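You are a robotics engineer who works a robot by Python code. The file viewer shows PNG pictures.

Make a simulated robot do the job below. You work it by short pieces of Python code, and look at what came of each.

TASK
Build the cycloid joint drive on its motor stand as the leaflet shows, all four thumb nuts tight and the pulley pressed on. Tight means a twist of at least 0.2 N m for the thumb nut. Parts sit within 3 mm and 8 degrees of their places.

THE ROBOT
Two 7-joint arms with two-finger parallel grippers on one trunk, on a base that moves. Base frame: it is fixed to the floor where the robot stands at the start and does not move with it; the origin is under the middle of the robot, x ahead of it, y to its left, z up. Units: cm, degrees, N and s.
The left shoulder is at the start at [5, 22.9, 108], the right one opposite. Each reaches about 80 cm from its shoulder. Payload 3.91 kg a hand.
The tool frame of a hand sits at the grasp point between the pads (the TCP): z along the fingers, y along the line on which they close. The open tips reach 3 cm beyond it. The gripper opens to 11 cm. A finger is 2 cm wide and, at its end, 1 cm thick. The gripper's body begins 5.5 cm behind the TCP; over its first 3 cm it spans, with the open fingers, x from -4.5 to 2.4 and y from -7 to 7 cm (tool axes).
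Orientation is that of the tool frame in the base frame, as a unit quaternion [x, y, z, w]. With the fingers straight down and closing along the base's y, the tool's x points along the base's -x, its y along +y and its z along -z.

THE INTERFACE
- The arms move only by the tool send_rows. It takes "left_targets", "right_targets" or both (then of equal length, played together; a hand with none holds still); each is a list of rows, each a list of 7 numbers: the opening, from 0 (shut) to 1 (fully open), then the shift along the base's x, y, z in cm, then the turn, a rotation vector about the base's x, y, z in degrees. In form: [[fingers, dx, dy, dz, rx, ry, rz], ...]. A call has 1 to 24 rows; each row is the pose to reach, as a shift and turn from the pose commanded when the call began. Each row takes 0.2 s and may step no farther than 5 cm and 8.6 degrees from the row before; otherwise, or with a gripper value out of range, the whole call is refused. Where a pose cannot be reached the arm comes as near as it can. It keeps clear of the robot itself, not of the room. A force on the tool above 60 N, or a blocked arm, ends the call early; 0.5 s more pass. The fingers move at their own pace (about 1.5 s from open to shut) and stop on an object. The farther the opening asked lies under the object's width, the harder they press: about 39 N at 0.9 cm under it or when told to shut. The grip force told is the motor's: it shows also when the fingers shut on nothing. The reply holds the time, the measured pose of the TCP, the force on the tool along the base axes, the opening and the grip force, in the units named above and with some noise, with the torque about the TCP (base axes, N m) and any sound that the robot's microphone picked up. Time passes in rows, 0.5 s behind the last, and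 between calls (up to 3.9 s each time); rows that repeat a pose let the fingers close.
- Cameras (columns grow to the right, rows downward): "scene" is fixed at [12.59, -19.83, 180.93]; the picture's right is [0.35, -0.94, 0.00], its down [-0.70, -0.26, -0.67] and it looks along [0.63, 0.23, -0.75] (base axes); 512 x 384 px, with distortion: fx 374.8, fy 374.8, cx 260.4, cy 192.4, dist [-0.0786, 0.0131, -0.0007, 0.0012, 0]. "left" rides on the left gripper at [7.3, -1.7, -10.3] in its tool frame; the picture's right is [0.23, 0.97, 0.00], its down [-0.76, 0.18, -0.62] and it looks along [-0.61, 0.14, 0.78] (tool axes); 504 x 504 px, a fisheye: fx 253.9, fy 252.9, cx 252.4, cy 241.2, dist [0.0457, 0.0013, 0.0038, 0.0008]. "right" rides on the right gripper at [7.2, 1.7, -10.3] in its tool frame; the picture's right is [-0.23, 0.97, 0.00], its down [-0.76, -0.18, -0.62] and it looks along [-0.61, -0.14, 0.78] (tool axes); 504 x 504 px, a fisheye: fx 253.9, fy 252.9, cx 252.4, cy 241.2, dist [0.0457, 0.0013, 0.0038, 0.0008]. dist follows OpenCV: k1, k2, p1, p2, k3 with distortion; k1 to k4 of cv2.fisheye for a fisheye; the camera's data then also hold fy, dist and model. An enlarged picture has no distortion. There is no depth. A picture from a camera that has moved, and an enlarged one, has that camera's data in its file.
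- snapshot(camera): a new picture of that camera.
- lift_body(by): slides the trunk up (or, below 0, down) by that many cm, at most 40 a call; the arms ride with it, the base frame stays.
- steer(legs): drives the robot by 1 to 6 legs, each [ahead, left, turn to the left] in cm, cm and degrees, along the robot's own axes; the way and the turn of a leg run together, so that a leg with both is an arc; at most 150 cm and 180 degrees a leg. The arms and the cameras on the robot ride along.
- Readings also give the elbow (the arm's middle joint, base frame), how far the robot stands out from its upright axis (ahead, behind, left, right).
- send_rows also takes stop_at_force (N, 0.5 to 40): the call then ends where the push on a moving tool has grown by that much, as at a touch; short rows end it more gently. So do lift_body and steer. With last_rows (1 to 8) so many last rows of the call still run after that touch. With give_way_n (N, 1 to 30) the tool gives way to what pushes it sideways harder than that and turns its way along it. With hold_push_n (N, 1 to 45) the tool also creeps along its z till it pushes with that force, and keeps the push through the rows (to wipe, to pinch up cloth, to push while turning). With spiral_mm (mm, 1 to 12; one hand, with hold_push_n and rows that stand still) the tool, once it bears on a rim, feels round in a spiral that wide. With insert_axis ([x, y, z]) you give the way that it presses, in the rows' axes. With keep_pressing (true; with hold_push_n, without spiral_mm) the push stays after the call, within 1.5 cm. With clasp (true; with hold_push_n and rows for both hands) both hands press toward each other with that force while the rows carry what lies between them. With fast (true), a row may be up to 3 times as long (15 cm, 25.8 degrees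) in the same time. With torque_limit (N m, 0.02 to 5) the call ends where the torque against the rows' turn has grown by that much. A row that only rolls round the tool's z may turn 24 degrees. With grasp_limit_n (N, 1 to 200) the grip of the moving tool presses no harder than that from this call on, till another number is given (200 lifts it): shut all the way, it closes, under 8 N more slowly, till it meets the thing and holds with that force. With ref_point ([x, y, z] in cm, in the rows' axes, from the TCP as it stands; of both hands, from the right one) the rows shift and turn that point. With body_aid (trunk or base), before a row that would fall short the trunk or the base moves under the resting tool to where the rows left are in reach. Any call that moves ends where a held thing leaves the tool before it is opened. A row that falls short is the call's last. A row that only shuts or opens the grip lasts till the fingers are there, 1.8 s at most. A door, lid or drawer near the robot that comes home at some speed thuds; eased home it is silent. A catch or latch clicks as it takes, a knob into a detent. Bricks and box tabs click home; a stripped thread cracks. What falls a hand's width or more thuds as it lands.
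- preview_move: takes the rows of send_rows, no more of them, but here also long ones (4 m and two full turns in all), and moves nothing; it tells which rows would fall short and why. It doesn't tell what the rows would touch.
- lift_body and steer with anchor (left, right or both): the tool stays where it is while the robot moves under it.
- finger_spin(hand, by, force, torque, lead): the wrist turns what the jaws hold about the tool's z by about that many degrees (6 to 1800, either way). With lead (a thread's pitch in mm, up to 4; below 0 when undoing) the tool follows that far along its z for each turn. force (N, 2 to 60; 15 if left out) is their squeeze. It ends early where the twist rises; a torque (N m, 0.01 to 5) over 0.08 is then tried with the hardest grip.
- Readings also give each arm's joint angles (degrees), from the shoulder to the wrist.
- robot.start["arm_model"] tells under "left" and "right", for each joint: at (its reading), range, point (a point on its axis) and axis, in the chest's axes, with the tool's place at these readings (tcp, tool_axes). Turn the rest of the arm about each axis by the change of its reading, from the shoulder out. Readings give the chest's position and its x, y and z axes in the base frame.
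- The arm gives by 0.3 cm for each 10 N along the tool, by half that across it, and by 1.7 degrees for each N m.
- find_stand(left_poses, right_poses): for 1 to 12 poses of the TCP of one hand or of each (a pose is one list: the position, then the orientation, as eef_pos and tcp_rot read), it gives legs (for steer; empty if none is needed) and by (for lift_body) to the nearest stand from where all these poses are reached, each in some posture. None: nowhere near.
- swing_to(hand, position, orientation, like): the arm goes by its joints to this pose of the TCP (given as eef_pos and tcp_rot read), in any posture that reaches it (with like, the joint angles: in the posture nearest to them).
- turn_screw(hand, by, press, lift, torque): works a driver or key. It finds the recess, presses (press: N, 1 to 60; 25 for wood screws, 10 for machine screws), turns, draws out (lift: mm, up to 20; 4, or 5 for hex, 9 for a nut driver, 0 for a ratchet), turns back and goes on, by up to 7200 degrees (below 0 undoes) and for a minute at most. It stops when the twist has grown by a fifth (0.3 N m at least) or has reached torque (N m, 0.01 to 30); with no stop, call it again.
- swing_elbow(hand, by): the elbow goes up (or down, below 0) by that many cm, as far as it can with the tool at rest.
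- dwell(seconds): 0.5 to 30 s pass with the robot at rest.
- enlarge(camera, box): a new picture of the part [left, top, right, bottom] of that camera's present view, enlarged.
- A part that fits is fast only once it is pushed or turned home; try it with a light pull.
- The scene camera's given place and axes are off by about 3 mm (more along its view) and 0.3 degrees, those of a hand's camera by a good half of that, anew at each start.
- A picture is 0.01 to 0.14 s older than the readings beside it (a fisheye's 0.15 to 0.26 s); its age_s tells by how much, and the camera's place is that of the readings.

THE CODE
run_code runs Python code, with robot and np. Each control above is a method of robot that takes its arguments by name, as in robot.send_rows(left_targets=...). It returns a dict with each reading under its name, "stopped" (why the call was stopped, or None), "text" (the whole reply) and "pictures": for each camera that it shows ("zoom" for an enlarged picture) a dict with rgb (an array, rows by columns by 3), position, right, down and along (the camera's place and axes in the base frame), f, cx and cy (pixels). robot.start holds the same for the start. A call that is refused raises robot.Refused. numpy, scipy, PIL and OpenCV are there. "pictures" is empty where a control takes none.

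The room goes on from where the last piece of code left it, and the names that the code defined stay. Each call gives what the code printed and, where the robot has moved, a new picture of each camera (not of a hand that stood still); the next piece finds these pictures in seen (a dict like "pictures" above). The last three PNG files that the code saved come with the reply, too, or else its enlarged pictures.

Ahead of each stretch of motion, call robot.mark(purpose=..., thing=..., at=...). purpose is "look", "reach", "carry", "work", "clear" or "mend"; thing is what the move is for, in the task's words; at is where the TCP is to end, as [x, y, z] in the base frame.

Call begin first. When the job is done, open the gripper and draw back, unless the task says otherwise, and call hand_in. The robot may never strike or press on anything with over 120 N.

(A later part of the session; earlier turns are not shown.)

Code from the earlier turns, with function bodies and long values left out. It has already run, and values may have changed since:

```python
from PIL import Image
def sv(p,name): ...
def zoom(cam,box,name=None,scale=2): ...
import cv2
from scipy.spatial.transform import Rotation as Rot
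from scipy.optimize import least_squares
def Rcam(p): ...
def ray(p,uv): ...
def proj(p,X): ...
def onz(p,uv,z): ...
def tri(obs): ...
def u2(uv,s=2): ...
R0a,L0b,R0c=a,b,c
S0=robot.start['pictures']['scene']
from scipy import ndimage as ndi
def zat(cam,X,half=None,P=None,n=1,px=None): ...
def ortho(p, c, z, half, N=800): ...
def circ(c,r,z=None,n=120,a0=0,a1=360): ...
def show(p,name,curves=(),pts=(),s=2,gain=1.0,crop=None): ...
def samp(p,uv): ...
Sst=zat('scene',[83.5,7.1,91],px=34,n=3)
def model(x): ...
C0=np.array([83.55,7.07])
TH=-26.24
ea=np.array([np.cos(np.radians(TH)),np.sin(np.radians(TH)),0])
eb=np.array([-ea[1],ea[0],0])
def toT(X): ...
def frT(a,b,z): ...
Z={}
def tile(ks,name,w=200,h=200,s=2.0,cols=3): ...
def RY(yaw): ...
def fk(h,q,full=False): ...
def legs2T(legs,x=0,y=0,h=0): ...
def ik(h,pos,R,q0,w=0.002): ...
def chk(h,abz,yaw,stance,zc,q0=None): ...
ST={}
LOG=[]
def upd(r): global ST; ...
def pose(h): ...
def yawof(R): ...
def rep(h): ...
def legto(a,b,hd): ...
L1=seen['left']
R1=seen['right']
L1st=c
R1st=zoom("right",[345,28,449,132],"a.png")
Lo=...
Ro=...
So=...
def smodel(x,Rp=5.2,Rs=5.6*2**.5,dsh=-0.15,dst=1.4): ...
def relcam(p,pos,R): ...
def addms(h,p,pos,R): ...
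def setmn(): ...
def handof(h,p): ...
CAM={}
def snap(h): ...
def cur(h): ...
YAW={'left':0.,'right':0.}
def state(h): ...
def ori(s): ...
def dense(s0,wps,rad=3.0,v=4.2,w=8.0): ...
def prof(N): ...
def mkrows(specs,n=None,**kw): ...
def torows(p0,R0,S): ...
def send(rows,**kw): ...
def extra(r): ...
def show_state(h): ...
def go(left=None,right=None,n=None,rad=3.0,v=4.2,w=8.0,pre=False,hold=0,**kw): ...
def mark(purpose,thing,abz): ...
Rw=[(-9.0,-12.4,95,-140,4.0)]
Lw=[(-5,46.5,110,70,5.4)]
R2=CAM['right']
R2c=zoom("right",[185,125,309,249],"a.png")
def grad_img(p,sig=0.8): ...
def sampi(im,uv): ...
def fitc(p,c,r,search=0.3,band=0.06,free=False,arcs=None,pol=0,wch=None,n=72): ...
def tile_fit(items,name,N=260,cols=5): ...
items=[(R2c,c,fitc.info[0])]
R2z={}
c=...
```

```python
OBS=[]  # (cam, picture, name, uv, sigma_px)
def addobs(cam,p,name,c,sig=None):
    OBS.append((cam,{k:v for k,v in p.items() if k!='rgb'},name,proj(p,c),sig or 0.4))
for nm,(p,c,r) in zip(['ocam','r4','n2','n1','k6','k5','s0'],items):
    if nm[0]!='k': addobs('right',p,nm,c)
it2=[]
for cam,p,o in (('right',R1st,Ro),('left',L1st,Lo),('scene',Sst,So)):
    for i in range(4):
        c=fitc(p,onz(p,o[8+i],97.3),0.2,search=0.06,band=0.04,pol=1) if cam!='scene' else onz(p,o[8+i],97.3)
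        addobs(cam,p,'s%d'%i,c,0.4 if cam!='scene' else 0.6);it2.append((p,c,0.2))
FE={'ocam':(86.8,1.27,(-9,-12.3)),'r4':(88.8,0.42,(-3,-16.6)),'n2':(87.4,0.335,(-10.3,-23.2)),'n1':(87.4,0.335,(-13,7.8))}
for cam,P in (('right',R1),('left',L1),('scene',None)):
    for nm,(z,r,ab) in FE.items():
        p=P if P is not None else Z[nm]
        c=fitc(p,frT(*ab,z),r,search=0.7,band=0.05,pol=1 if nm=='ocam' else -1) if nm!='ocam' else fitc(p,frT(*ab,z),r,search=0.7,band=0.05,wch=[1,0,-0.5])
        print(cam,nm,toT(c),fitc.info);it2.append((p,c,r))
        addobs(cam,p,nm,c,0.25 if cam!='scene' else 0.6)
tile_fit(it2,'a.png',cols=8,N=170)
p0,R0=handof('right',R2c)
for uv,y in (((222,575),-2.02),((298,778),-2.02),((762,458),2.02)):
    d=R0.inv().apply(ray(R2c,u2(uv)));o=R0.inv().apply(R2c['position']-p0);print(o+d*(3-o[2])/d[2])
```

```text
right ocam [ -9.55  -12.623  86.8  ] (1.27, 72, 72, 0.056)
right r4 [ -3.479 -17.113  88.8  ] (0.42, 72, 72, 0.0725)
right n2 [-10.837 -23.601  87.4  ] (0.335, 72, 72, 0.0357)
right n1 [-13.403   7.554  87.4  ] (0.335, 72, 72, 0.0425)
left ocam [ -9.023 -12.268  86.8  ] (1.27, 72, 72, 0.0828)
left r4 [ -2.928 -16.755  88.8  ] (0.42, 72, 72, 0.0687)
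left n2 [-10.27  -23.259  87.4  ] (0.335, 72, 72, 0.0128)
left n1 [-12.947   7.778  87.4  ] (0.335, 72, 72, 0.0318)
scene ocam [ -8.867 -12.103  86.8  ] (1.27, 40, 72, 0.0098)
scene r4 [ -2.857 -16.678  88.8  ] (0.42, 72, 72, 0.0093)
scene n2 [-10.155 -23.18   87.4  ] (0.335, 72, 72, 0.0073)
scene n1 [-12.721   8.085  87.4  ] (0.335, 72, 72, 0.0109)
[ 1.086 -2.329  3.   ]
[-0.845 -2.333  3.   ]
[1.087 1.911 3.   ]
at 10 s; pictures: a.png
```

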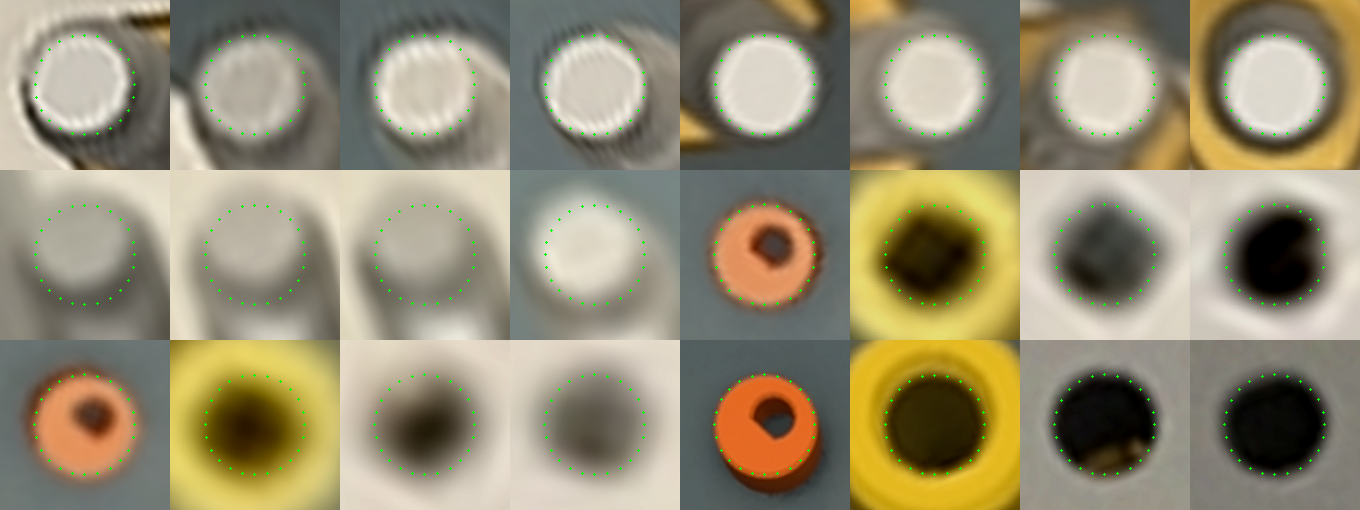

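```python
COR={k:np.zeros(6) for k in('left','right','scene')}
def corr(p,x):
    q=dict(p);R=Rcam(p);q['position']=p['position']+R.T@x[:3];R2_=Rot.from_rotvec(np.radians(x[3:])).as_matrix()@R
    q['right'],q['down'],q['along']=R2_;return q
FOBS=[('right',{k:v for k,v in R2c.items() if k!='rgb'},u2([(222,575),(298,778),(762,458)]),4.05)]
def bundle(verbose=True):
    names=sorted({o[2] for o in OBS if not(o[2][0]=='s' and len(o[2])==2)})
    X0=[]
    for n_ in names:
        ob=[(corr(o[1],COR[o[0]]),o[3]) for o in OBS if o[2]==n_]
        X0.append(PT[n_] if n_ in PT else tri(ob)[0])
    cams=['left','right','scene']
    x0=np.r_[np.concatenate([COR[c] for c in cams]),STD,0.1,1.0,np.ravel(X0)]
    hp=[handof(f[0],f[1]) for f in FOBS]
    def f(x):
        C={c:x[6*i:6*i+6] for i,c in enumerate(cams)};S=smodel(x[18:22],dst=0)[8:];P=dict(zip(names,x[24:].reshape(-1,3)))
        for i in range(4): P['s%d'%i]=S[i]
        res=[]
        for cam,p,n_,uv,sg in OBS:
            d=np.linalg.norm(P[n_]-p['position']);sg2=np.hypot(sg,0.015*p['f']/d)
            res.append((proj(corr(p,C[cam]),P[n_])-uv)/sg2)
        for (cam,p,uv,wd),(p0,R0) in zip(FOBS,hp):
            hw=wd/2+x[22];sgn=-1 if cam=='right' else 1
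            X=p0+R0.apply([[x[23],sgn*hw,3],[-x[23],sgn*hw,3],[x[23],-sgn*hw,3]])
            res.append((proj(corr(p,C[cam]),X)-uv).ravel()/2.0)
        for c in cams: res.append(C[c]/(np.r_[[.17]*3,[.17]*3] if c!='scene' else np.r_[.3,.3,.6,[.3]*3]))
        res.append([(x[22]-0.05)/0.1,(x[23]-0.97)/0.1])
        return np.concatenate(res)
    s=least_squares(f,x0,loss='soft_l1',f_scale=2)
    sd=np.sqrt(np.diag(np.linalg.inv(s.jac.T@s.jac)))
    for i,c in enumerate(cams): COR[c]=s.x[6*i:6*i+6];print(c,COR[c],'sd',sd[6*i:6*i+6])
    STD[:]=s.x[18:22];print('stand',STD,'sd',sd[18:22],'finger',s.x[22:24])
    for i,n_ in enumerate(names): PT[n_]=s.x[24+3*i:27+3*i];print(n_,toT(PT[n_]),sd[24+3*i:27+3*i]) if verbose else 0
    print('rms',s.fun.std(),'max',np.abs(s.fun).max())
    return s
PT={};STD=np.array([-0.6,-0.4,97.3,0.])
s=bundle();print(np.round(s.fun,1))
```

```text
left [-0.118 -0.127  0.178 -0.081  0.017 -0.124] sd [0.09  0.089 0.075 0.107 0.112 0.109]
right [ 0.23  -0.04   0.379  0.194 -0.033 -0.038] sd [0.026 0.029 0.065 0.081 0.084 0.082]
scene [-0.279  0.039 -0.176  0.211 -0.123  0.103] sd [0.254 0.246 0.183 0.125 0.131 0.112]
stand [-0.519 -0.504 97.104  0.097] sd [0.036 0.025 0.055 0.112] finger [0.045 0.938]
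n1 [-12.993   7.782  87.034] [0.054 0.05  0.073]
n2 [-10.39  -23.419  87.039] [0.035 0.028 0.086]
ocam [ -9.138 -12.386  86.503] [0.032 0.019 0.086]
r4 [ -3.044 -16.877  88.35 ] [0.025 0.022 0.086]
rms 0.6321255710394069 max 2.23076404066484
[ 0.2 -0.2  0.6  0.1  0.   0.1 -0.1  0.3 -0.3  0.2  1.   0.3  0.  -1.  -1.  -0.4 -0.7 -0.  -0.2  0.3  0.2  0.1 -0.1 -0.6 -0.4  0.   0.  -1.  -0.1
 -0.9 -0.  -0.8 -0.   0.4  1.3 -0.2  0.9  0.4  0.2  1.   0.5  0.1 -0.5 -0.6  1.1 -0.6 -0.4 -0.1  1.   0.8  0.1  0.4 -0.5  0.5 -0.6  0.2  1.2  0.9
 -0.4 -0.2 -0.3 -0.6 -0.5 -0.2 -0.7 -0.7  1.  -0.5  0.1 -0.7  1.4 -0.2  2.2  1.1 -0.2 -0.2 -0.9  0.1 -0.3  0.7 -0.4  0.3 -0.1 -0.3]
at 10 s; pictures: none, as the robot has not moved
```

```python
def cp(cam,p): return corr(p,COR[cam])
def look(cam,X,half=2.0,n=1):
    """enlarged picture round base point X; returns raw picture"""
    P=snap(cam) if cam!='scene' else S0
    Pc=cp(cam,P);return zat(cam,X,half=half,P=Pc,n=n)
ZT=85.85
oc=toT(PT['ocam'])
show_state('right')
tg=(oc[0],oc[1],ZT+3.15,-140,4.0)
mark("reach","orange cam",tg)
r=go(right=[(oc[0],oc[1],92,-140,4.0),tg],v=2.0,hold=1)
R3c=look('right',PT['ocam'],3.2);show(cp('right',R3c),'a.png',curves=[circ(PT['ocam'],1.22)],gain=1.3)
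```

```text
right pos [ -8.679 -12.339  95.007] yaw -139.89 tilt [0.03 0.07] w 4.05 gf 0.1 F [0.8 0.4 0.6] M [0.0, 0.0, 0.0] q [  93.   27. -108.  134. -100.   76.   68.] el [ -2. -40. 121.]
>> right joints allow a turn about the tool's z of: [130.0, -260.0]
right pos [ -9.104 -12.233  89.059] yaw -139.92 tilt [ 0.04 -0.09] w 4.06 gf 0.4 F [-0.2 -0.9  5.8] M [-0.22, 0.0, -0.03] q [  86.   25. -116.  130. -112.   72.   70.] el [ -1. -40. 118.]
at 11 s; pictures: scene, right, a.png
```

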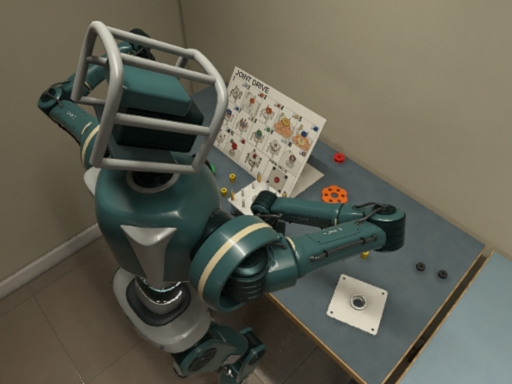

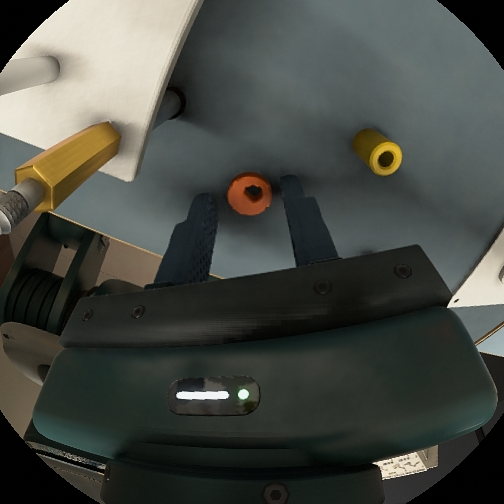

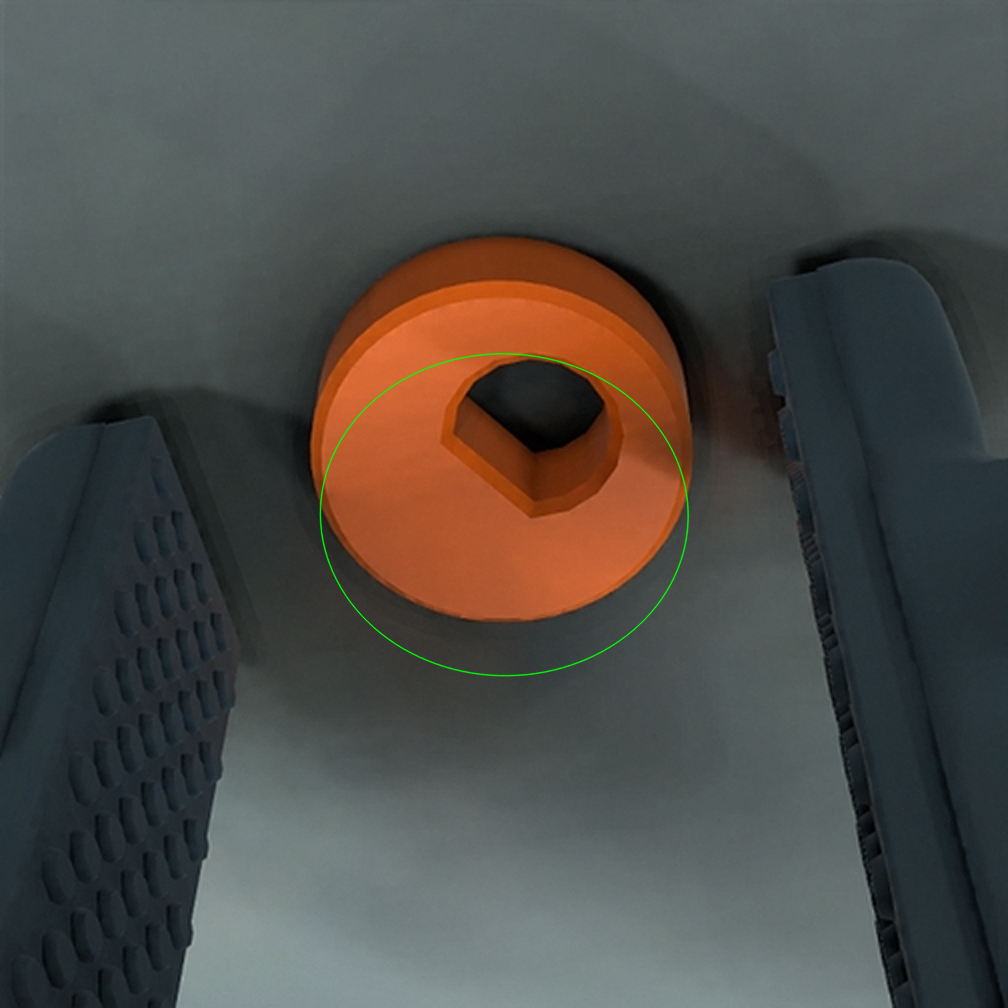

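```python
R3=CAM['right'];print(R3['age_s'],toT(ST['right_eef_pos']))
it=[]
pc=cp('right',R3c);c=fitc(pc,PT['ocam'],1.22,search=0.7,band=0.03,free=True,wch=[1,.5,0]);print('ocam',toT(c)-toT(PT['ocam']),fitc.info);it.append((pc,c,1.22));R3o={'ocam':(R3c,c)}
S=smodel(STD,dst=0)[8:]
for nm,X,r_ in(('r4',PT['r4'],0.42),):
    p=look('right',X,1.0);pc=cp('right',p);c=fitc(pc,X,r_,search=0.7,band=0.03,free=True,pol=-1);print(nm,toT(c)-toT(X),fitc.info);it.append((pc,c,r_));R3o[nm]=(p,c)
tile_fit(it,'a.png',cols=2,N=300)
show(cp('right',R3),'b.png',pts=[S[0],PT['r4'],PT['ocam'],PT['n2'],frT(STD[0]-5.6,STD[1]-5.6,92.85),frT(STD[0]-6.8,STD[1]-6.8,92.85)])
```

```text
0.194 [ -9.113 -12.296  89.02 ]
ocam [0.41  0.223 0.   ] (1.243, 69, 72, 0.0015)
r4 [0.119 0.42  0.   ] (0.407, 72, 72, 0.0009)
at 11 s; pictures: a.png, b.png
```

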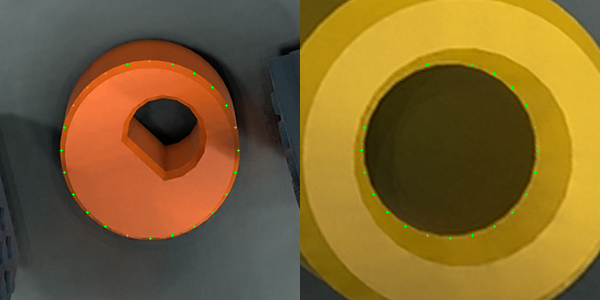

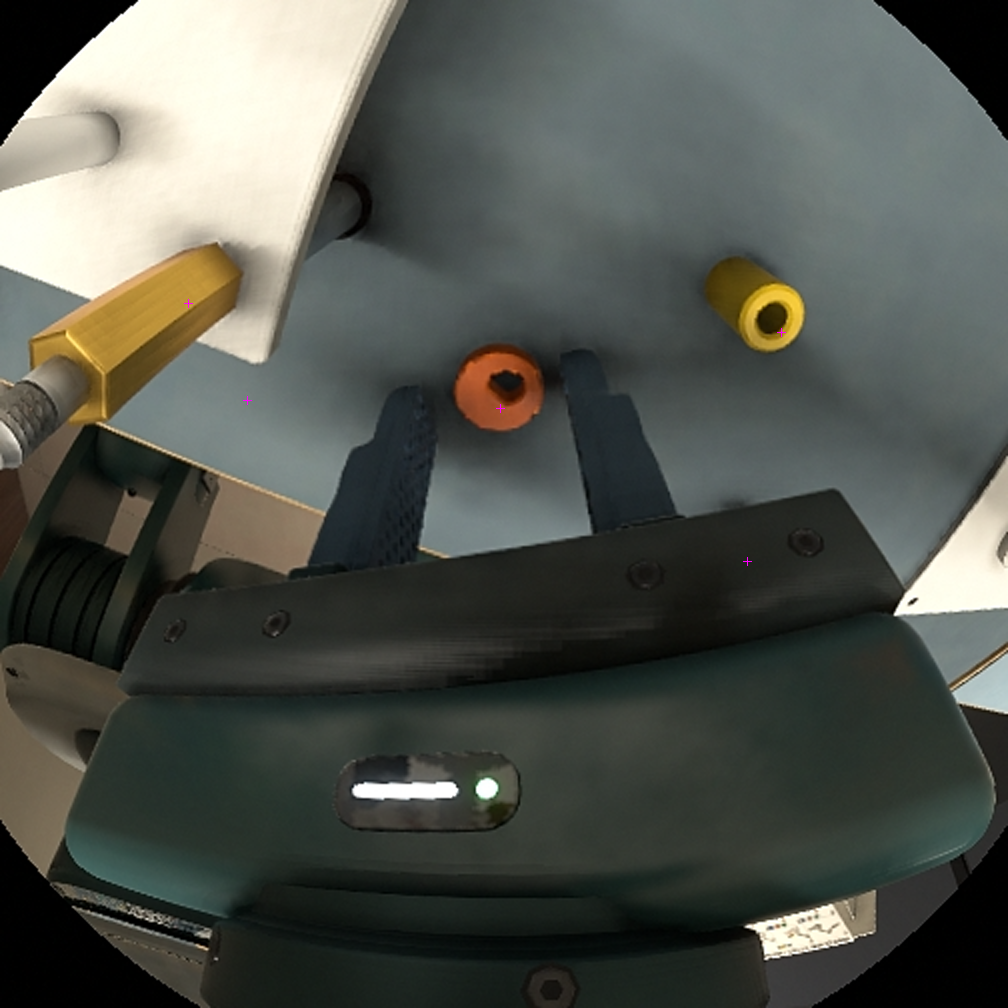

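```python
print([ (l.get('time'),l.get('chest position')) for l in LOG])
r=upd(robot.dwell(seconds=0.5));print(r['text']);show_state('right')
p=look('right',PT['ocam'],3.2);pc=cp('right',p);c=fitc(pc,PT['ocam'],1.22,search=0.7,band=0.03,free=True,pol=1);print('ocam',toT(c)-toT(PT['ocam']),fitc.info)
R4c=p
p=look('right',PT['r4'],1.0);pc=cp('right',p);c=fitc(pc,PT['r4'],.42,search=0.7,band=0.03,free=True,pol=-1);print('r4',toT(c)-toT(PT['r4']),fitc.info)
for l in LOG[2:]:
    q=l['right_joint angles'];t,T=fk('right',q);A=np.array(l['chest axes']);print(toT(np.array(l['chest position'])+t@A),toT(l['right_eef_pos']))
```

```text
[(0.0, [-0.13, 0.04, 108.1]), (2.2, [0.02, 0.03, 120.96]), (5.5, [49.3, 17.58, 120.96]), (10.3, [49.28, 17.61, 120.63]), (11.4, [49.26, 17.5, 121.18])]
time: 11.9
left_eef_pos: [99.67, 50.92, 110.12]
left_tcp_rot: [-0.371, 0.929, 0.001, 0.0]
left_force: [0.9, -0.3, 0.1]
left_mean force: [0.04, 0.25, -0.04]
left_moment: [0.01, -0.01, 0.0]
left_width: 5.4
left_finger_force: 0.1
left_joint angles: [118.4, 99.1, -99.8, 106.6, -88.9, 108.9, -102.6]
left_elbow: [74.88, 64.85, 119.38]
right_eef_pos: [69.93, 0.08, 89.02]
right_tcp_rot: [0.993, 0.12, 0.001, 0.0]
right_force: [0.2, -1.2, 5.6]
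right_mean force: [0.3, -0.92, 5.82]
right_moment: [-0.08, 0.03, 0.0]
right_width: 4.06
right_finger_force: 0.3
right_joint angles: [85.5, 24.7, -115.7, 129.7, -111.7, 71.9, 69.8]
right_elbow: [64.95, -27.73, 118.26]
trunk travel left (down, up): [-43.0, 7.3]
robot x, y, heading: [49.27, 17.74, -25.8]
stands out: [40.2, 29.5, 58.9, 40.8]
chest position: [49.26, 17.5, 121.16]
chest axes: [[0.9008, -0.4343, 0.0002], [0.4343, 0.9008, 0.0], [-0.0002, 0.0001, 1.0]]
right pos [ -9.102 -12.234  89.058] yaw -139.91 tilt [-0.01 -0.12] w 4.06 gf 0.3 F [ 0.7 -1.   5.6] M [-0.08, 0.03, 0.0] q [  86.   25. -116.  130. -112.   72.   70.] el [ -1. -39. 118.]
ocam [0.044 0.047 0.   ] (1.233, 67, 72, 0.0047)
r4 [0.06  0.045 0.   ] (0.427, 72, 72, 0.0009)
[  1.993 -24.205 122.203] [  1.777 -24.254 122.19 ]
[ -8.711 -12.416  94.883] [ -8.84  -12.351  95.01 ]
[ -9.136 -12.472  89.056] [ -9.113 -12.296  89.02 ]
[ -9.153 -12.463  89.035] [ -9.126 -12.292  89.02 ]
at 12 s; pictures: scene, 143_zoom.png, 145_zoom.png
```

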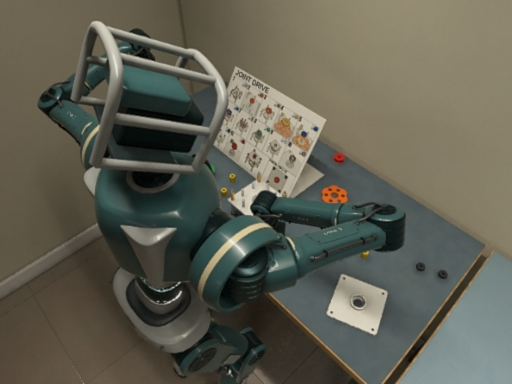

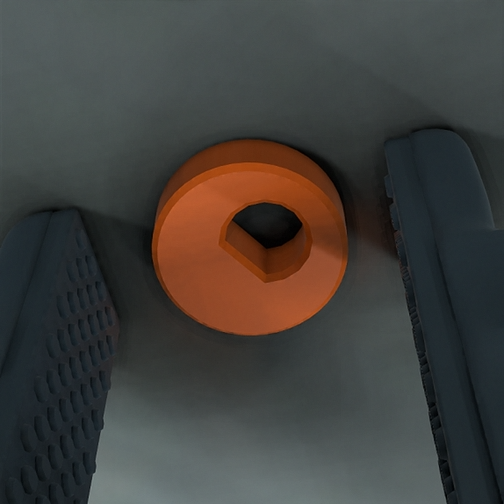

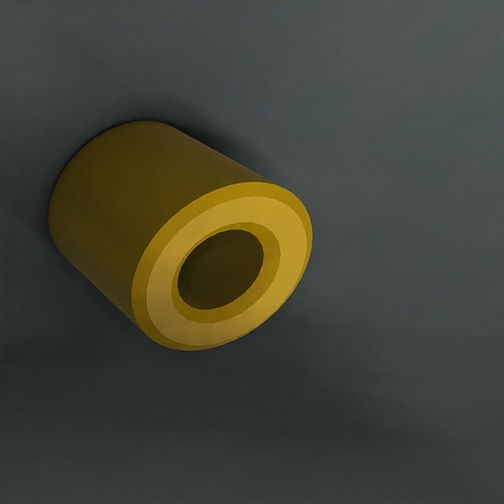

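```python
addobs('right',p,'r4',onz(p,proj(pc,c),c[2]))
pc=cp('right',R4c);c=fitc(pc,PT['ocam'],1.22,search=0.2,band=0.03,free=True,pol=1);addobs('right',R4c,'ocam',onz(R4c,proj(pc,c),c[2]))
def rel(h,steps,**kw):
    """steps: (open_cm, da, db, dz, dyaw[,tilt_a,tilt_b]) relative to the commanded pose, table axes"""
    rows=[]
    for s in steps:
        s=np.r_[s,np.zeros(7-len(s))]
        rows.append([float(np.clip(s[0]/11,0,1))]+[float(x) for x in np.r_[s[1]*ea+s[2]*eb+[0,0,s[3]],s[5]*ea+s[6]*eb+[0,0,s[4]]]])
    YAW[h]+=s[4];t0=ST['time']
    r=send({h:rows},**kw)
    e=' | '.join(x for x in extra(r).split(' | ') if 'joints allow' not in x)
    print('dt %.1f'%(ST['time']-t0),e);show_state(h);return r
def settle(t=0.5):
    r=upd(robot.dwell(seconds=t))
    for h in('left','right'): addms(h,snap(h),*pose(h))
    return r
def mf(h): return np.round(toT(np.r_[C0,0]+ST[h+'_mean force']),2)
r=rel('right',[(4.0,0,-0.1,0.27),(0,0,-0.1,0.27)],grasp_limit_n=25)
settle();show_state('right');print(mf('right'))
R5c=look('right',PT['ocam'],2.4);show(cp('right',R5c),'a.png',curves=[circ(PT['ocam'],1.22)],gain=1.3)
```

```text
dt 1.2 
right pos [ -9.16  -12.357  89.22 ] yaw -139.93 tilt [-0.09 -0.06] w 2.42 gf 22.2 F [-0.9  0.1 -0.6] M [0.0, 0.02, 0.02] q [  86.   25. -116.  130. -111.   72.   70.] el [ -1. -40. 118.]
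right pos [ -9.149 -12.352  89.238] yaw -139.94 tilt [-0.09 -0.07] w 2.42 gf 22.9 F [-0.2 -0.8 -0.1] M [0.0, 0.0, 0.03] q [  86.   25. -116.  130. -111.   72.   70.] el [ -1. -40. 118.]
[-0.11 -0.52 -0.19]
at 14 s; pictures: scene, right, a.png
```

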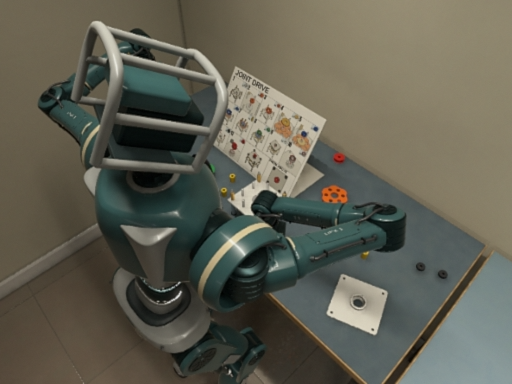

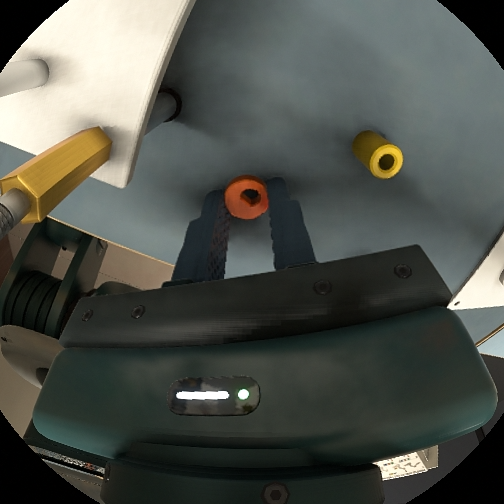

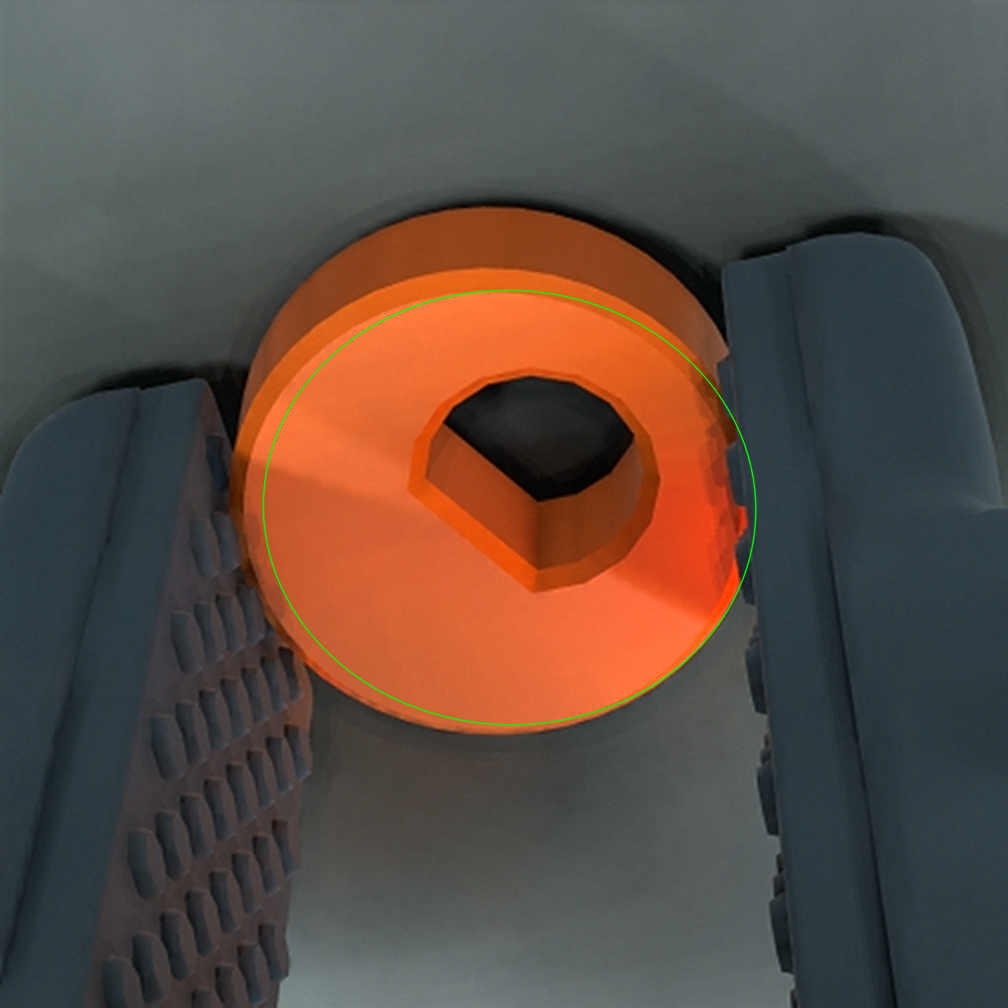

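```python
def tabang(d): return np.degrees(np.arctan2(d@eb,d@ea))
pc=cp('right',R5c);zt=86.6
c=fitc(pc,np.r_[PT['ocam'][:2],zt],1.22,search=0.2,band=0.025,free=True,pol=1,arcs=[(TH-20,TH+90),(TH+170,TH+270)]);print('centre',toT(c),fitc.info)
K=onz(pc,u2([(409,485),(535,593)]),zt);d=K[1]-K[0];nrm=np.array([d[1],-d[0],0]);nrm/=np.linalg.norm(nrm)
h0=onz(pc,u2((535,475)),zt)
if (K[0]-h0)@nrm<0: nrm=-nrm
an=np.degrees(np.arctan2(nrm[1],nrm[0]))
hc=fitc(pc,h0,0.62,search=0.1,band=0.025,free=True,pol=-1,arcs=[(an+55,an+305)]);print('hole',toT(hc),fitc.info,'flat normal',tabang(nrm),'ecc',tabang(c-hc),np.linalg.norm(c-hc),'flat dist',(K[0]-hc)@nrm)
show(pc,'a.png',curves=[circ(c,1.22),circ(hc,fitc.info[0])],pts=K,gain=1.2)
p0,R0=cur('right');HOLE=R0.inv().apply(hc-p0);print('hole in tool',HOLE,'centre',R0.inv().apply(c-p0))
Image.fromarray(np.hstack([ortho(cp('right',R1st),frT(STD[0],STD[1],0),95.1,1.2,500),ortho(cp('left',L1st),frT(STD[0],STD[1],0),95.1,1.2,500)])).save('b.png')
```

```text
centre [ -9.159 -12.305  86.6  ] (1.238, 41, 42, 0.0028)
hole [ -8.856 -12.38   86.6  ] (0.609, 48, 50, 0.0022) flat normal 161.99894166750278 ecc 166.24604000850678 0.3120189716408579 flat dist 0.4387142680973145
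hole in tool [0.207 0.205 2.639] centre [ 0.022 -0.047  2.638]
at 14 s; pictures: a.png, b.png
```

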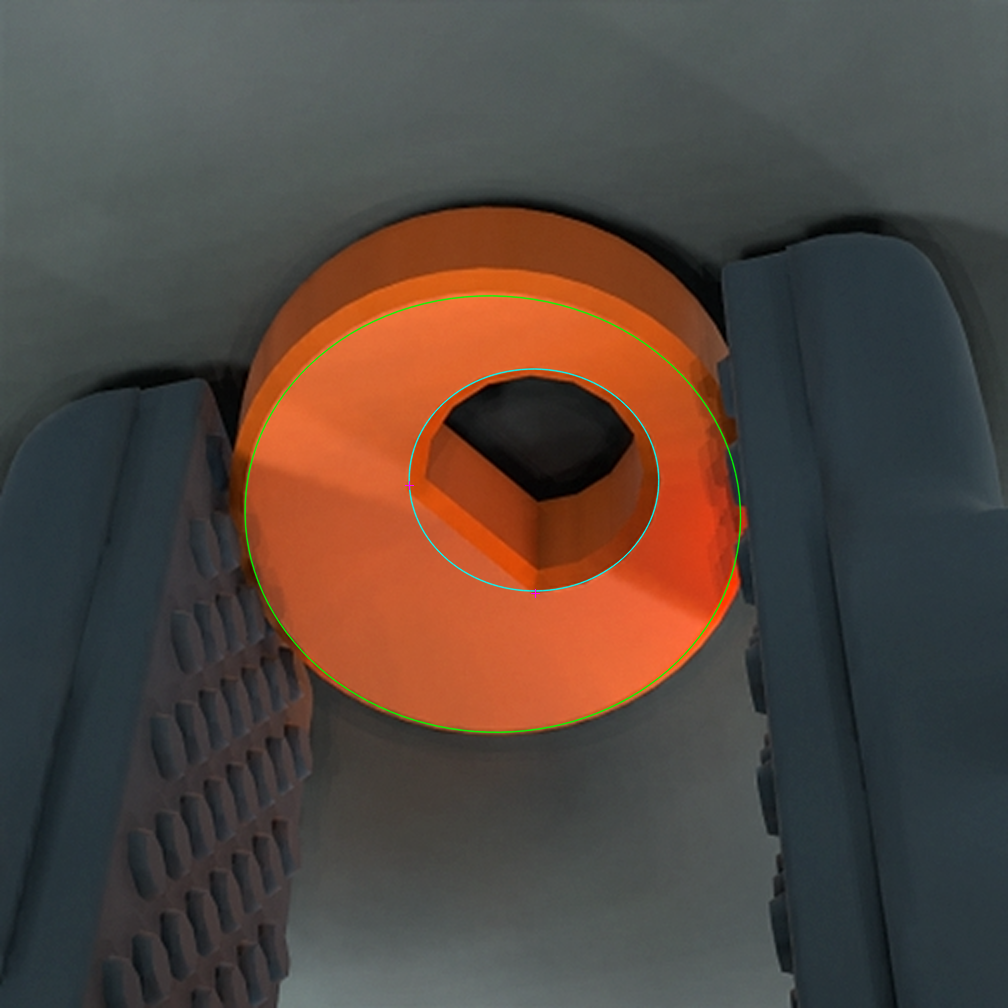

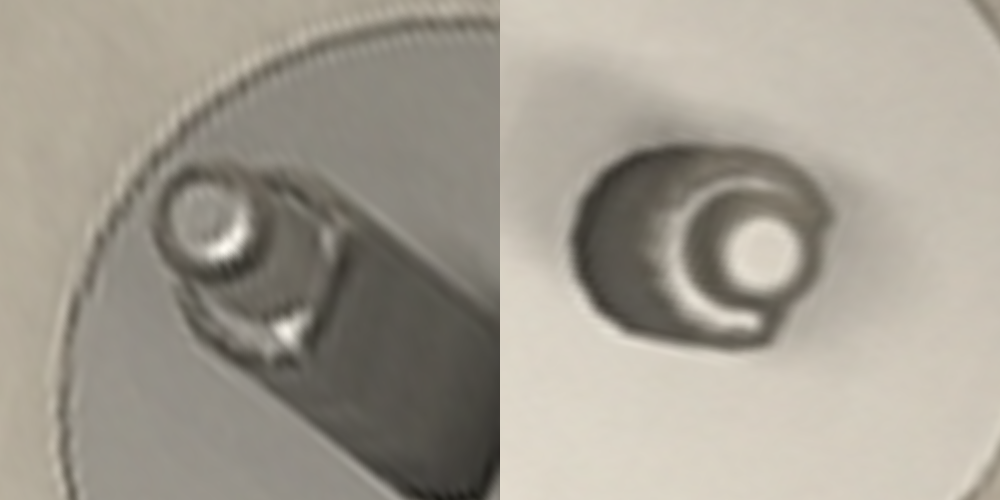

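```python
def tcpfor(ab,off,yaw,tilt=(0,0)):
    """table a,b of TCP so that tool-frame point off lies at ab"""
    d=ori([0,0,0,yaw,0,*tilt]).apply(off);return np.array([ab[0]-d@ea,ab[1]-d@eb])
yw=-32.4;t=tcpfor(STD[:2],HOLE,yw)
mark("carry","orange cam",(t[0],t[1],96.4))
r=go(right=[(-9.15,-12.35,103.0,-110,0),(t[0],t[1],103.5,yw,0)],rad=4)
settle()
def stud_obs(h,add=True,which=range(4),search=0.25):
    P=snap(h);S=smodel(STD,dst=0)[8:];it=[];out={}
    for i in which:
        uv=proj(cp(h,P),S[i])
        if not(5<uv[0]<499 and 5<uv[1]<300): continue
        p=zat(h,S[i],px=42,P=cp(h,P));pc=cp(h,p)
        c=fitc(pc,S[i],0.2,search=search,band=0.025,free=True,pol=1);inf=fitc.info
        ok=inf[3] is not None and inf[1]>55 and inf[3]<0.006 and abs(inf[0]-0.2)<0.015
        print('stud',i,toT(c)-toT(S[i]),inf,ok);it.append((pc,c,0.2))
        if ok:
            out[i]=(p,proj(pc,c))
            if add: OBS.append((h,{k:v for k,v in p.items() if k!='rgb'},'s%d'%i,proj(pc,c),0.4))
    return it,out
it,so=stud_obs('right');tile_fit(it,'b.png',cols=4,N=200)
R6=look('right',frT(STD[0],STD[1],97),4);show(cp('right',R6),'a.png',curves=[circ(frT(STD[0],STD[1],93.05),2.0),circ(frT(STD[0],STD[1],95.55),0.2)])
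```

```text
>> right joints allow a turn about the tool's z of: [270.0, -120.0]
right pos [ -0.44   -0.911 103.616] yaw -32.87 tilt [-0.04  0.33] w 2.42 gf 22.7 F [ 0.7 -0.  -0.1] M [0.01, 0.01, -0.02] q [ 98.   8. -95. 104. -83.  84. -52.] el [  1. -31. 125.]
stud 0 [ 0.278 -0.151  0.   ] (0.199, 72, 72, 0.0008) True
stud 1 [0.228 0.135 0.   ] (0.206, 34, 72, 0.009) False
stud 2 [ 0.217 -0.051  0.   ] (0.197, 72, 72, 0.001) True
stud 3 [ 0.202 -0.134  0.   ] (0.199, 72, 72, 0.0009) True
at 18 s; pictures: scene, right, b.png, a.png
```

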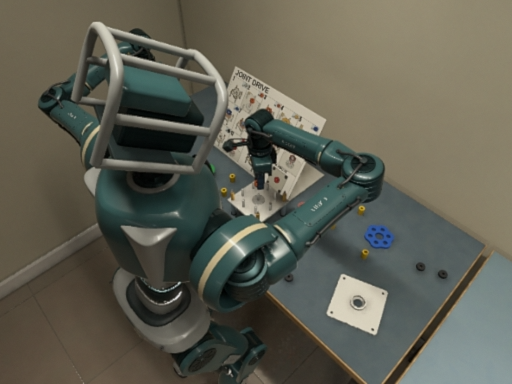

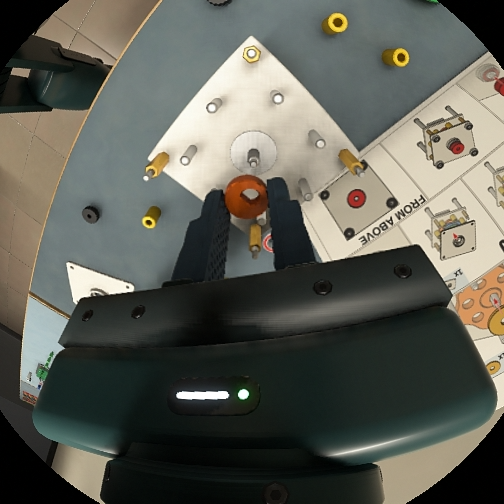

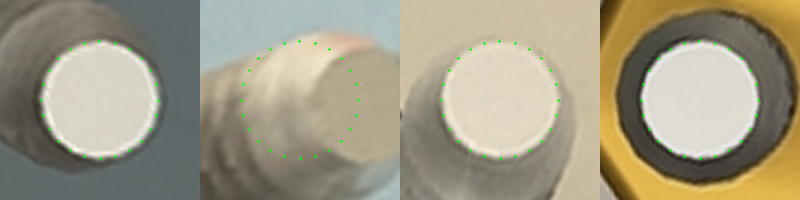

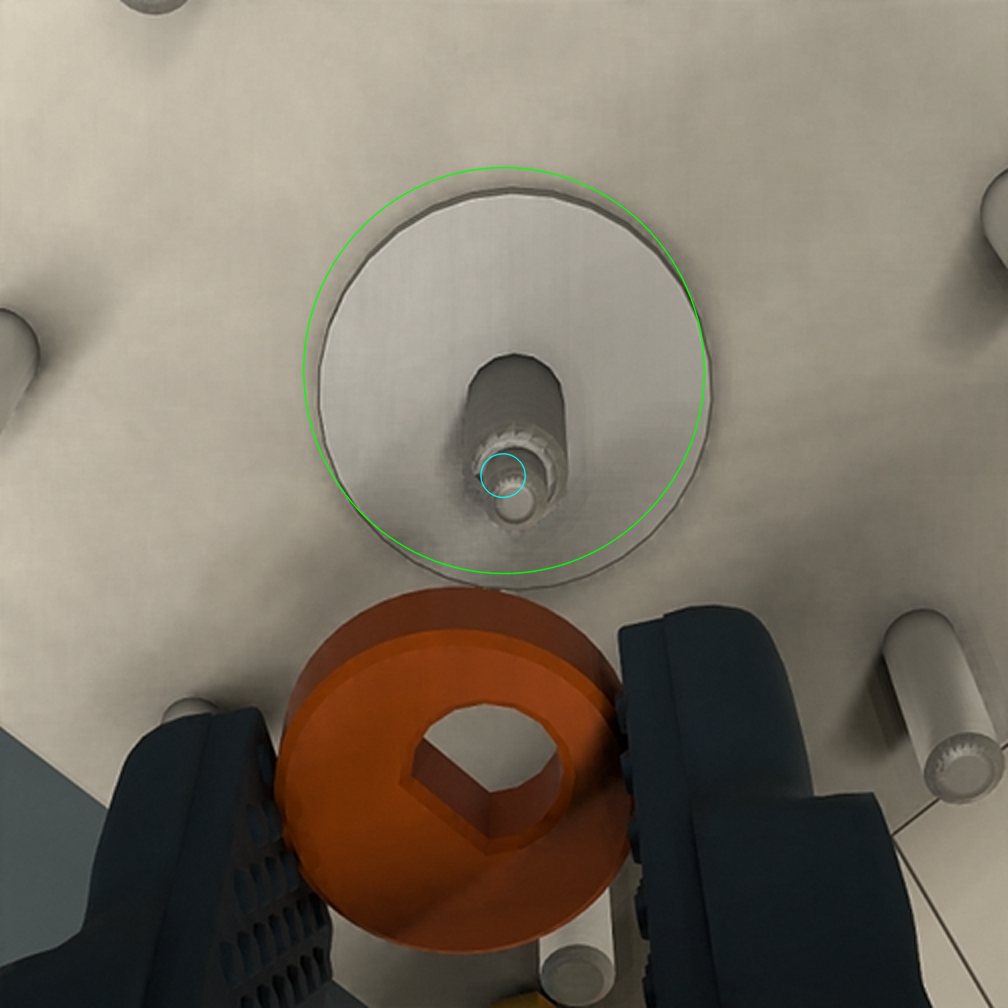

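```python
it=[]
for nm,r_ in(('r4',0.42),('n2',0.335)):
    p=look('right',PT[nm],1.0);pc=cp('right',p);c=fitc(pc,PT[nm],r_,search=0.6,band=0.03,free=True,pol=-1);print(nm,toT(c)-toT(PT[nm]),fitc.info);it.append((pc,c,r_))
    OBS.append(('right',{k:v for k,v in p.items() if k!='rgb'},nm,proj(pc,c),0.4))
def vkey(cam,p): return (cam,)+tuple(np.round(p['position'],2))
STALE={vkey('right',R2):0.25,vkey('right',R1):0.1,vkey('left',L1):0.1}
FOBS=[('right',{k:v for k,v in R2c.items() if k!='rgb'},u2([(222,575),(298,778),(762,458)]),4.05),
      ('right',{k:v for k,v in R0a.items() if k!='rgb'},u2([(np.nan,np.nan),(np.nan,np.nan),(723,168)]),10.99),
      ('right',{k:v for k,v in R6.items() if k!='rgb'},u2([(259,709),(np.nan,np.nan),(618,630)]),2.42)]
def bundle(verbose=True,sv=0.02):
    names=sorted({o[2] for o in OBS if not(o[2][0]=='s' and len(o[2])==2)})
    X0=[PT[n_] if n_ in PT else tri([(corr(o[1],COR[o[0]]),o[3]) for o in OBS if o[2]==n_])[0] for n_ in names]
    cams=['left','right','scene'];views=sorted({vkey(o[0],o[1]) for o in OBS if o[0]!='scene'});nn=len(names)
    x0=np.r_[np.concatenate([COR[c] for c in cams]),STD,0.1,1.0,np.ravel(X0),np.zeros(6*len(views))]
    hp=[handof(f[0],f[1]) for f in FOBS]
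    pre=[(Rcam(o[1]),o[1]['position'],Rcam(o[1])@ray(o[1],o[3]),views.index(vkey(o[0],o[1])) if o[0]!='scene' else -1) for o in OBS]
    def ang(R,pos,x,X,d):
        v=Rot.from_rotvec(np.radians(x[3:])).apply(R@(X-pos)-x[:3]);return np.cross(v/np.linalg.norm(v),d),np.linalg.norm(v)
    fpre=[[None if np.isnan(u[0]) else Rcam(f[1])@ray(f[1],u) for u in f[2]] for f in FOBS]
    def f(x):
        C={c:x[6*i:6*i+6] for i,c in enumerate(cams)};S=smodel(x[18:22],dst=0)[8:];P=dict(zip(names,x[24:24+3*nn].reshape(-1,3)));V=x[24+3*nn:].reshape(-1,6)
        for i in range(4): P['s%d'%i]=S[i]
        res=[]
        for (cam,p,n_,uv,sg),(R,pos,d,vi) in zip(OBS,pre):
            e,dist=ang(R,pos,C[cam]+(V[vi] if vi>=0 else 0),P[n_],d);res.append(e/np.hypot(sg/p['f'],0.006/dist))
        for (cam,p,uv,wd),(p0,R0),ds in zip(FOBS,hp,fpre):
            hw=wd/2+x[22];sgn=-1 if cam=='right' else 1
            X=p0+R0.apply([[x[23],sgn*hw,3],[-x[23],sgn*hw,3],[x[23],-sgn*hw,3]])
            for Xi,d in zip(X,ds):
                if d is not None: e,dist=ang(Rcam(p),p['position'],C[cam],Xi,d);res.append(e*dist/0.02)
        for c in cams: res.append(C[c]/(np.r_[[.17]*3,[.17]*3] if c!='scene' else np.r_[.3,.3,.6,[.3]*3]))
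        for k,v in zip(views,V): s_=STALE.get(k,sv);res.append(v/np.r_[[s_]*3,[s_*1.5]*3])
        res.append([(x[22]-0.05)/0.1,(x[23]-0.97)/0.1])
        return np.concatenate(res)
    s=least_squares(f,x0,loss='soft_l1',f_scale=2,max_nfev=30)
    sd=np.sqrt(np.diag(np.linalg.inv(s.jac.T@s.jac)))
    for i,c in enumerate(cams): COR[c]=s.x[6*i:6*i+6];print(c,COR[c],'sd',sd[6*i:6*i+6])
    STD[:]=s.x[18:22];print('stand',STD,'sd',sd[18:22],'finger',s.x[22:24])
    for i,n_ in enumerate(names): PT[n_]=s.x[24+3*i:27+3*i];print(n_,toT(PT[n_]),sd[24+3*i:27+3*i]) if verbose else 0
    if verbose:
        for k,v in zip(views,s.x[24+3*nn:].reshape(-1,6)): print(k,v)
    print('rms',s.fun.std(),'max',np.abs(s.fun).max())
    return s
s=bundle()
show_state('right')
```

```text
r4 [ 0.39  -0.154  0.   ] (0.424, 72, 72, 0.0023)
n2 [ 0.439 -0.203  0.   ] (0.337, 72, 72, 0.0084)
left [-0.077  0.033 -0.036  0.039 -0.076  0.007] sd [0.112 0.107 0.11  0.134 0.137 0.129]
right [ 0.233  0.032  0.044  0.078  0.011 -0.166] sd [0.024 0.029 0.049 0.099 0.09  0.096]
scene [-0.151 -0.013 -0.089  0.072 -0.073  0.295] sd [0.237 0.239 0.192 0.122 0.122 0.109]
stand [-0.407 -0.427 97.424  0.315] sd [0.022 0.027 0.05  0.111] finger [0.098 0.952]
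n1 [-12.854   7.825  87.388] [0.044 0.051 0.082]
n2 [-10.14  -23.31   87.356] [0.046 0.038 0.06 ]
ocam [ -8.94  -12.295  86.808] [0.033 0.025 0.064]
r4 [ -2.843 -16.768  88.694] [0.033 0.031 0.059]
('left', np.float64(83.4), np.float64(14.8), np.float64(138.17)) [-0.026  0.011 -0.012  0.03  -0.059  0.005]
('right', np.float64(68.57), np.float64(-10.65), np.float64(132.56)) [ 0.053  0.056  0.214  0.3   -0.247  0.123]
('right', np.float64(77.38), np.float64(0.18), np.float64(99.39)) [ 0.026  0.016  0.008  0.011 -0.013  0.003]
('right', np.float64(77.74), np.float64(-0.12), np.float64(105.32)) [ 0.004  0.044 -0.004 -0.162 -0.128  0.284]
('right', np.float64(80.52), np.float64(13.46), np.float64(113.91)) [ 0.021 -0.016 -0.012 -0.016  0.001 -0.029]
rms 0.56949912782102 max 2.9709447096800887
right pos [ -0.422  -0.944 103.572] yaw -32.45 tilt [-0.02  0.23] w 2.42 gf 21.9 F [-0.6 -0.2 -0.1] M [0.0, -0.01, -0.01] q [ 98.   8. -95. 104. -83.  84. -52.] el [  1. -31. 125.]
at 18 s; pictures: 174_zoom.png, 176_zoom.png
```

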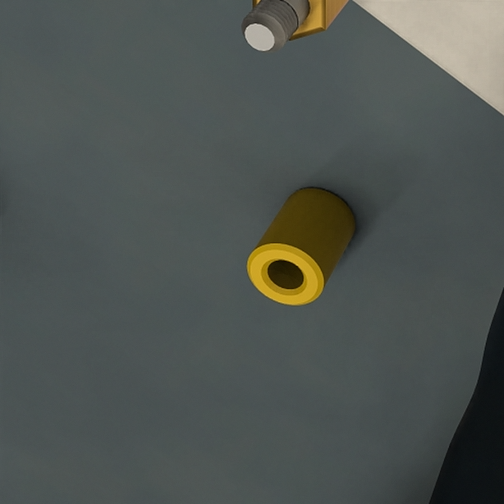

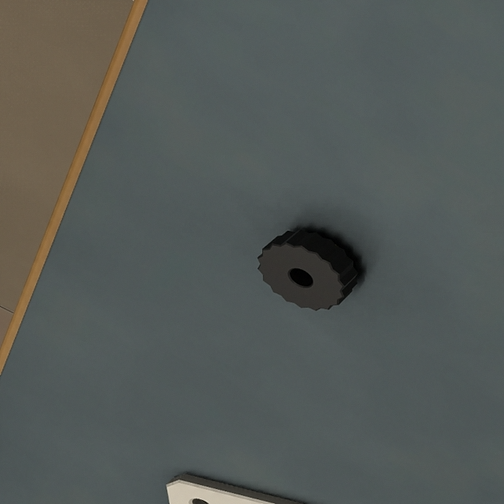

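```python
ZT=86.1
def stand_from(h,so):
    s=least_squares(lambda x:np.concatenate([proj(cp(h,p),smodel(x,dst=0)[8+i])-uv for i,(p,uv) in so.items()]),STD);return s.x,s.fun
x,f_=stand_from('right',so);print(x,f_)
pc=cp('right',R6);ZP=x[2]-4.3
c=fitc(pc,frT(x[0],x[1],ZP+0.2),1.92,search=0.1,band=0.03,free=True,pol=1,arcs=[(TH+50,TH+250)]);print('boss',toT(c),fitc.info)
p0,R0=cur('right');zt=p0[2]-2.44
cc=fitc(pc,np.r_[p0[:2],zt],1.22,search=0.25,band=0.02,free=True,pol=1,arcs=[(TH+90,TH+200)]);print('centre',R0.inv().apply(cc-p0),fitc.info)
K=onz(pc,u2([(401,781),(487,855)]),zt);d=K[1]-K[0];nrm=np.array([d[1],-d[0],0]);nrm/=np.linalg.norm(nrm)
h0=onz(pc,u2((488,776)),zt)
if (K[0]-h0)@nrm<0: nrm=-nrm
print('flat',tabang(nrm))
pc5=cp('right',R5c);p5,R5=handof('right',R5c);z5=p5[2]-2.44
c5=fitc(pc5,onz(pc5,u2((535,480)),z5),0.6,search=0.05,band=0.025,free=True,pol=-1,arcs=[(an+55,an+305)]);HOLE=R5.inv().apply(c5-p5);print('hole',HOLE,fitc.info)
show(pc,'a.png',curves=[circ(c,1.92),circ(p0+R0.apply(HOLE),0.6),circ(frT(x[0],x[1],ZP+2.74),0.2),circ(frT(x[0],x[1],ZP+0.2),0.5)],pts=K,gain=1.1)
```

```text
[-0.406 -0.463 97.424  0.371] [ 0.011  0.156 -0.15  -0.034  0.135 -0.118]
boss [-0.435 -0.426 93.324] (1.955, 40, 40, 0.0025)
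centre [ 0.153 -0.023  2.441] (1.238, 22, 22, 0.001)
flat -90.60409627875264
hole [0.303 0.207 2.44 ] (0.599, 42, 50, 0.009)
at 18 s; pictures: a.png
```

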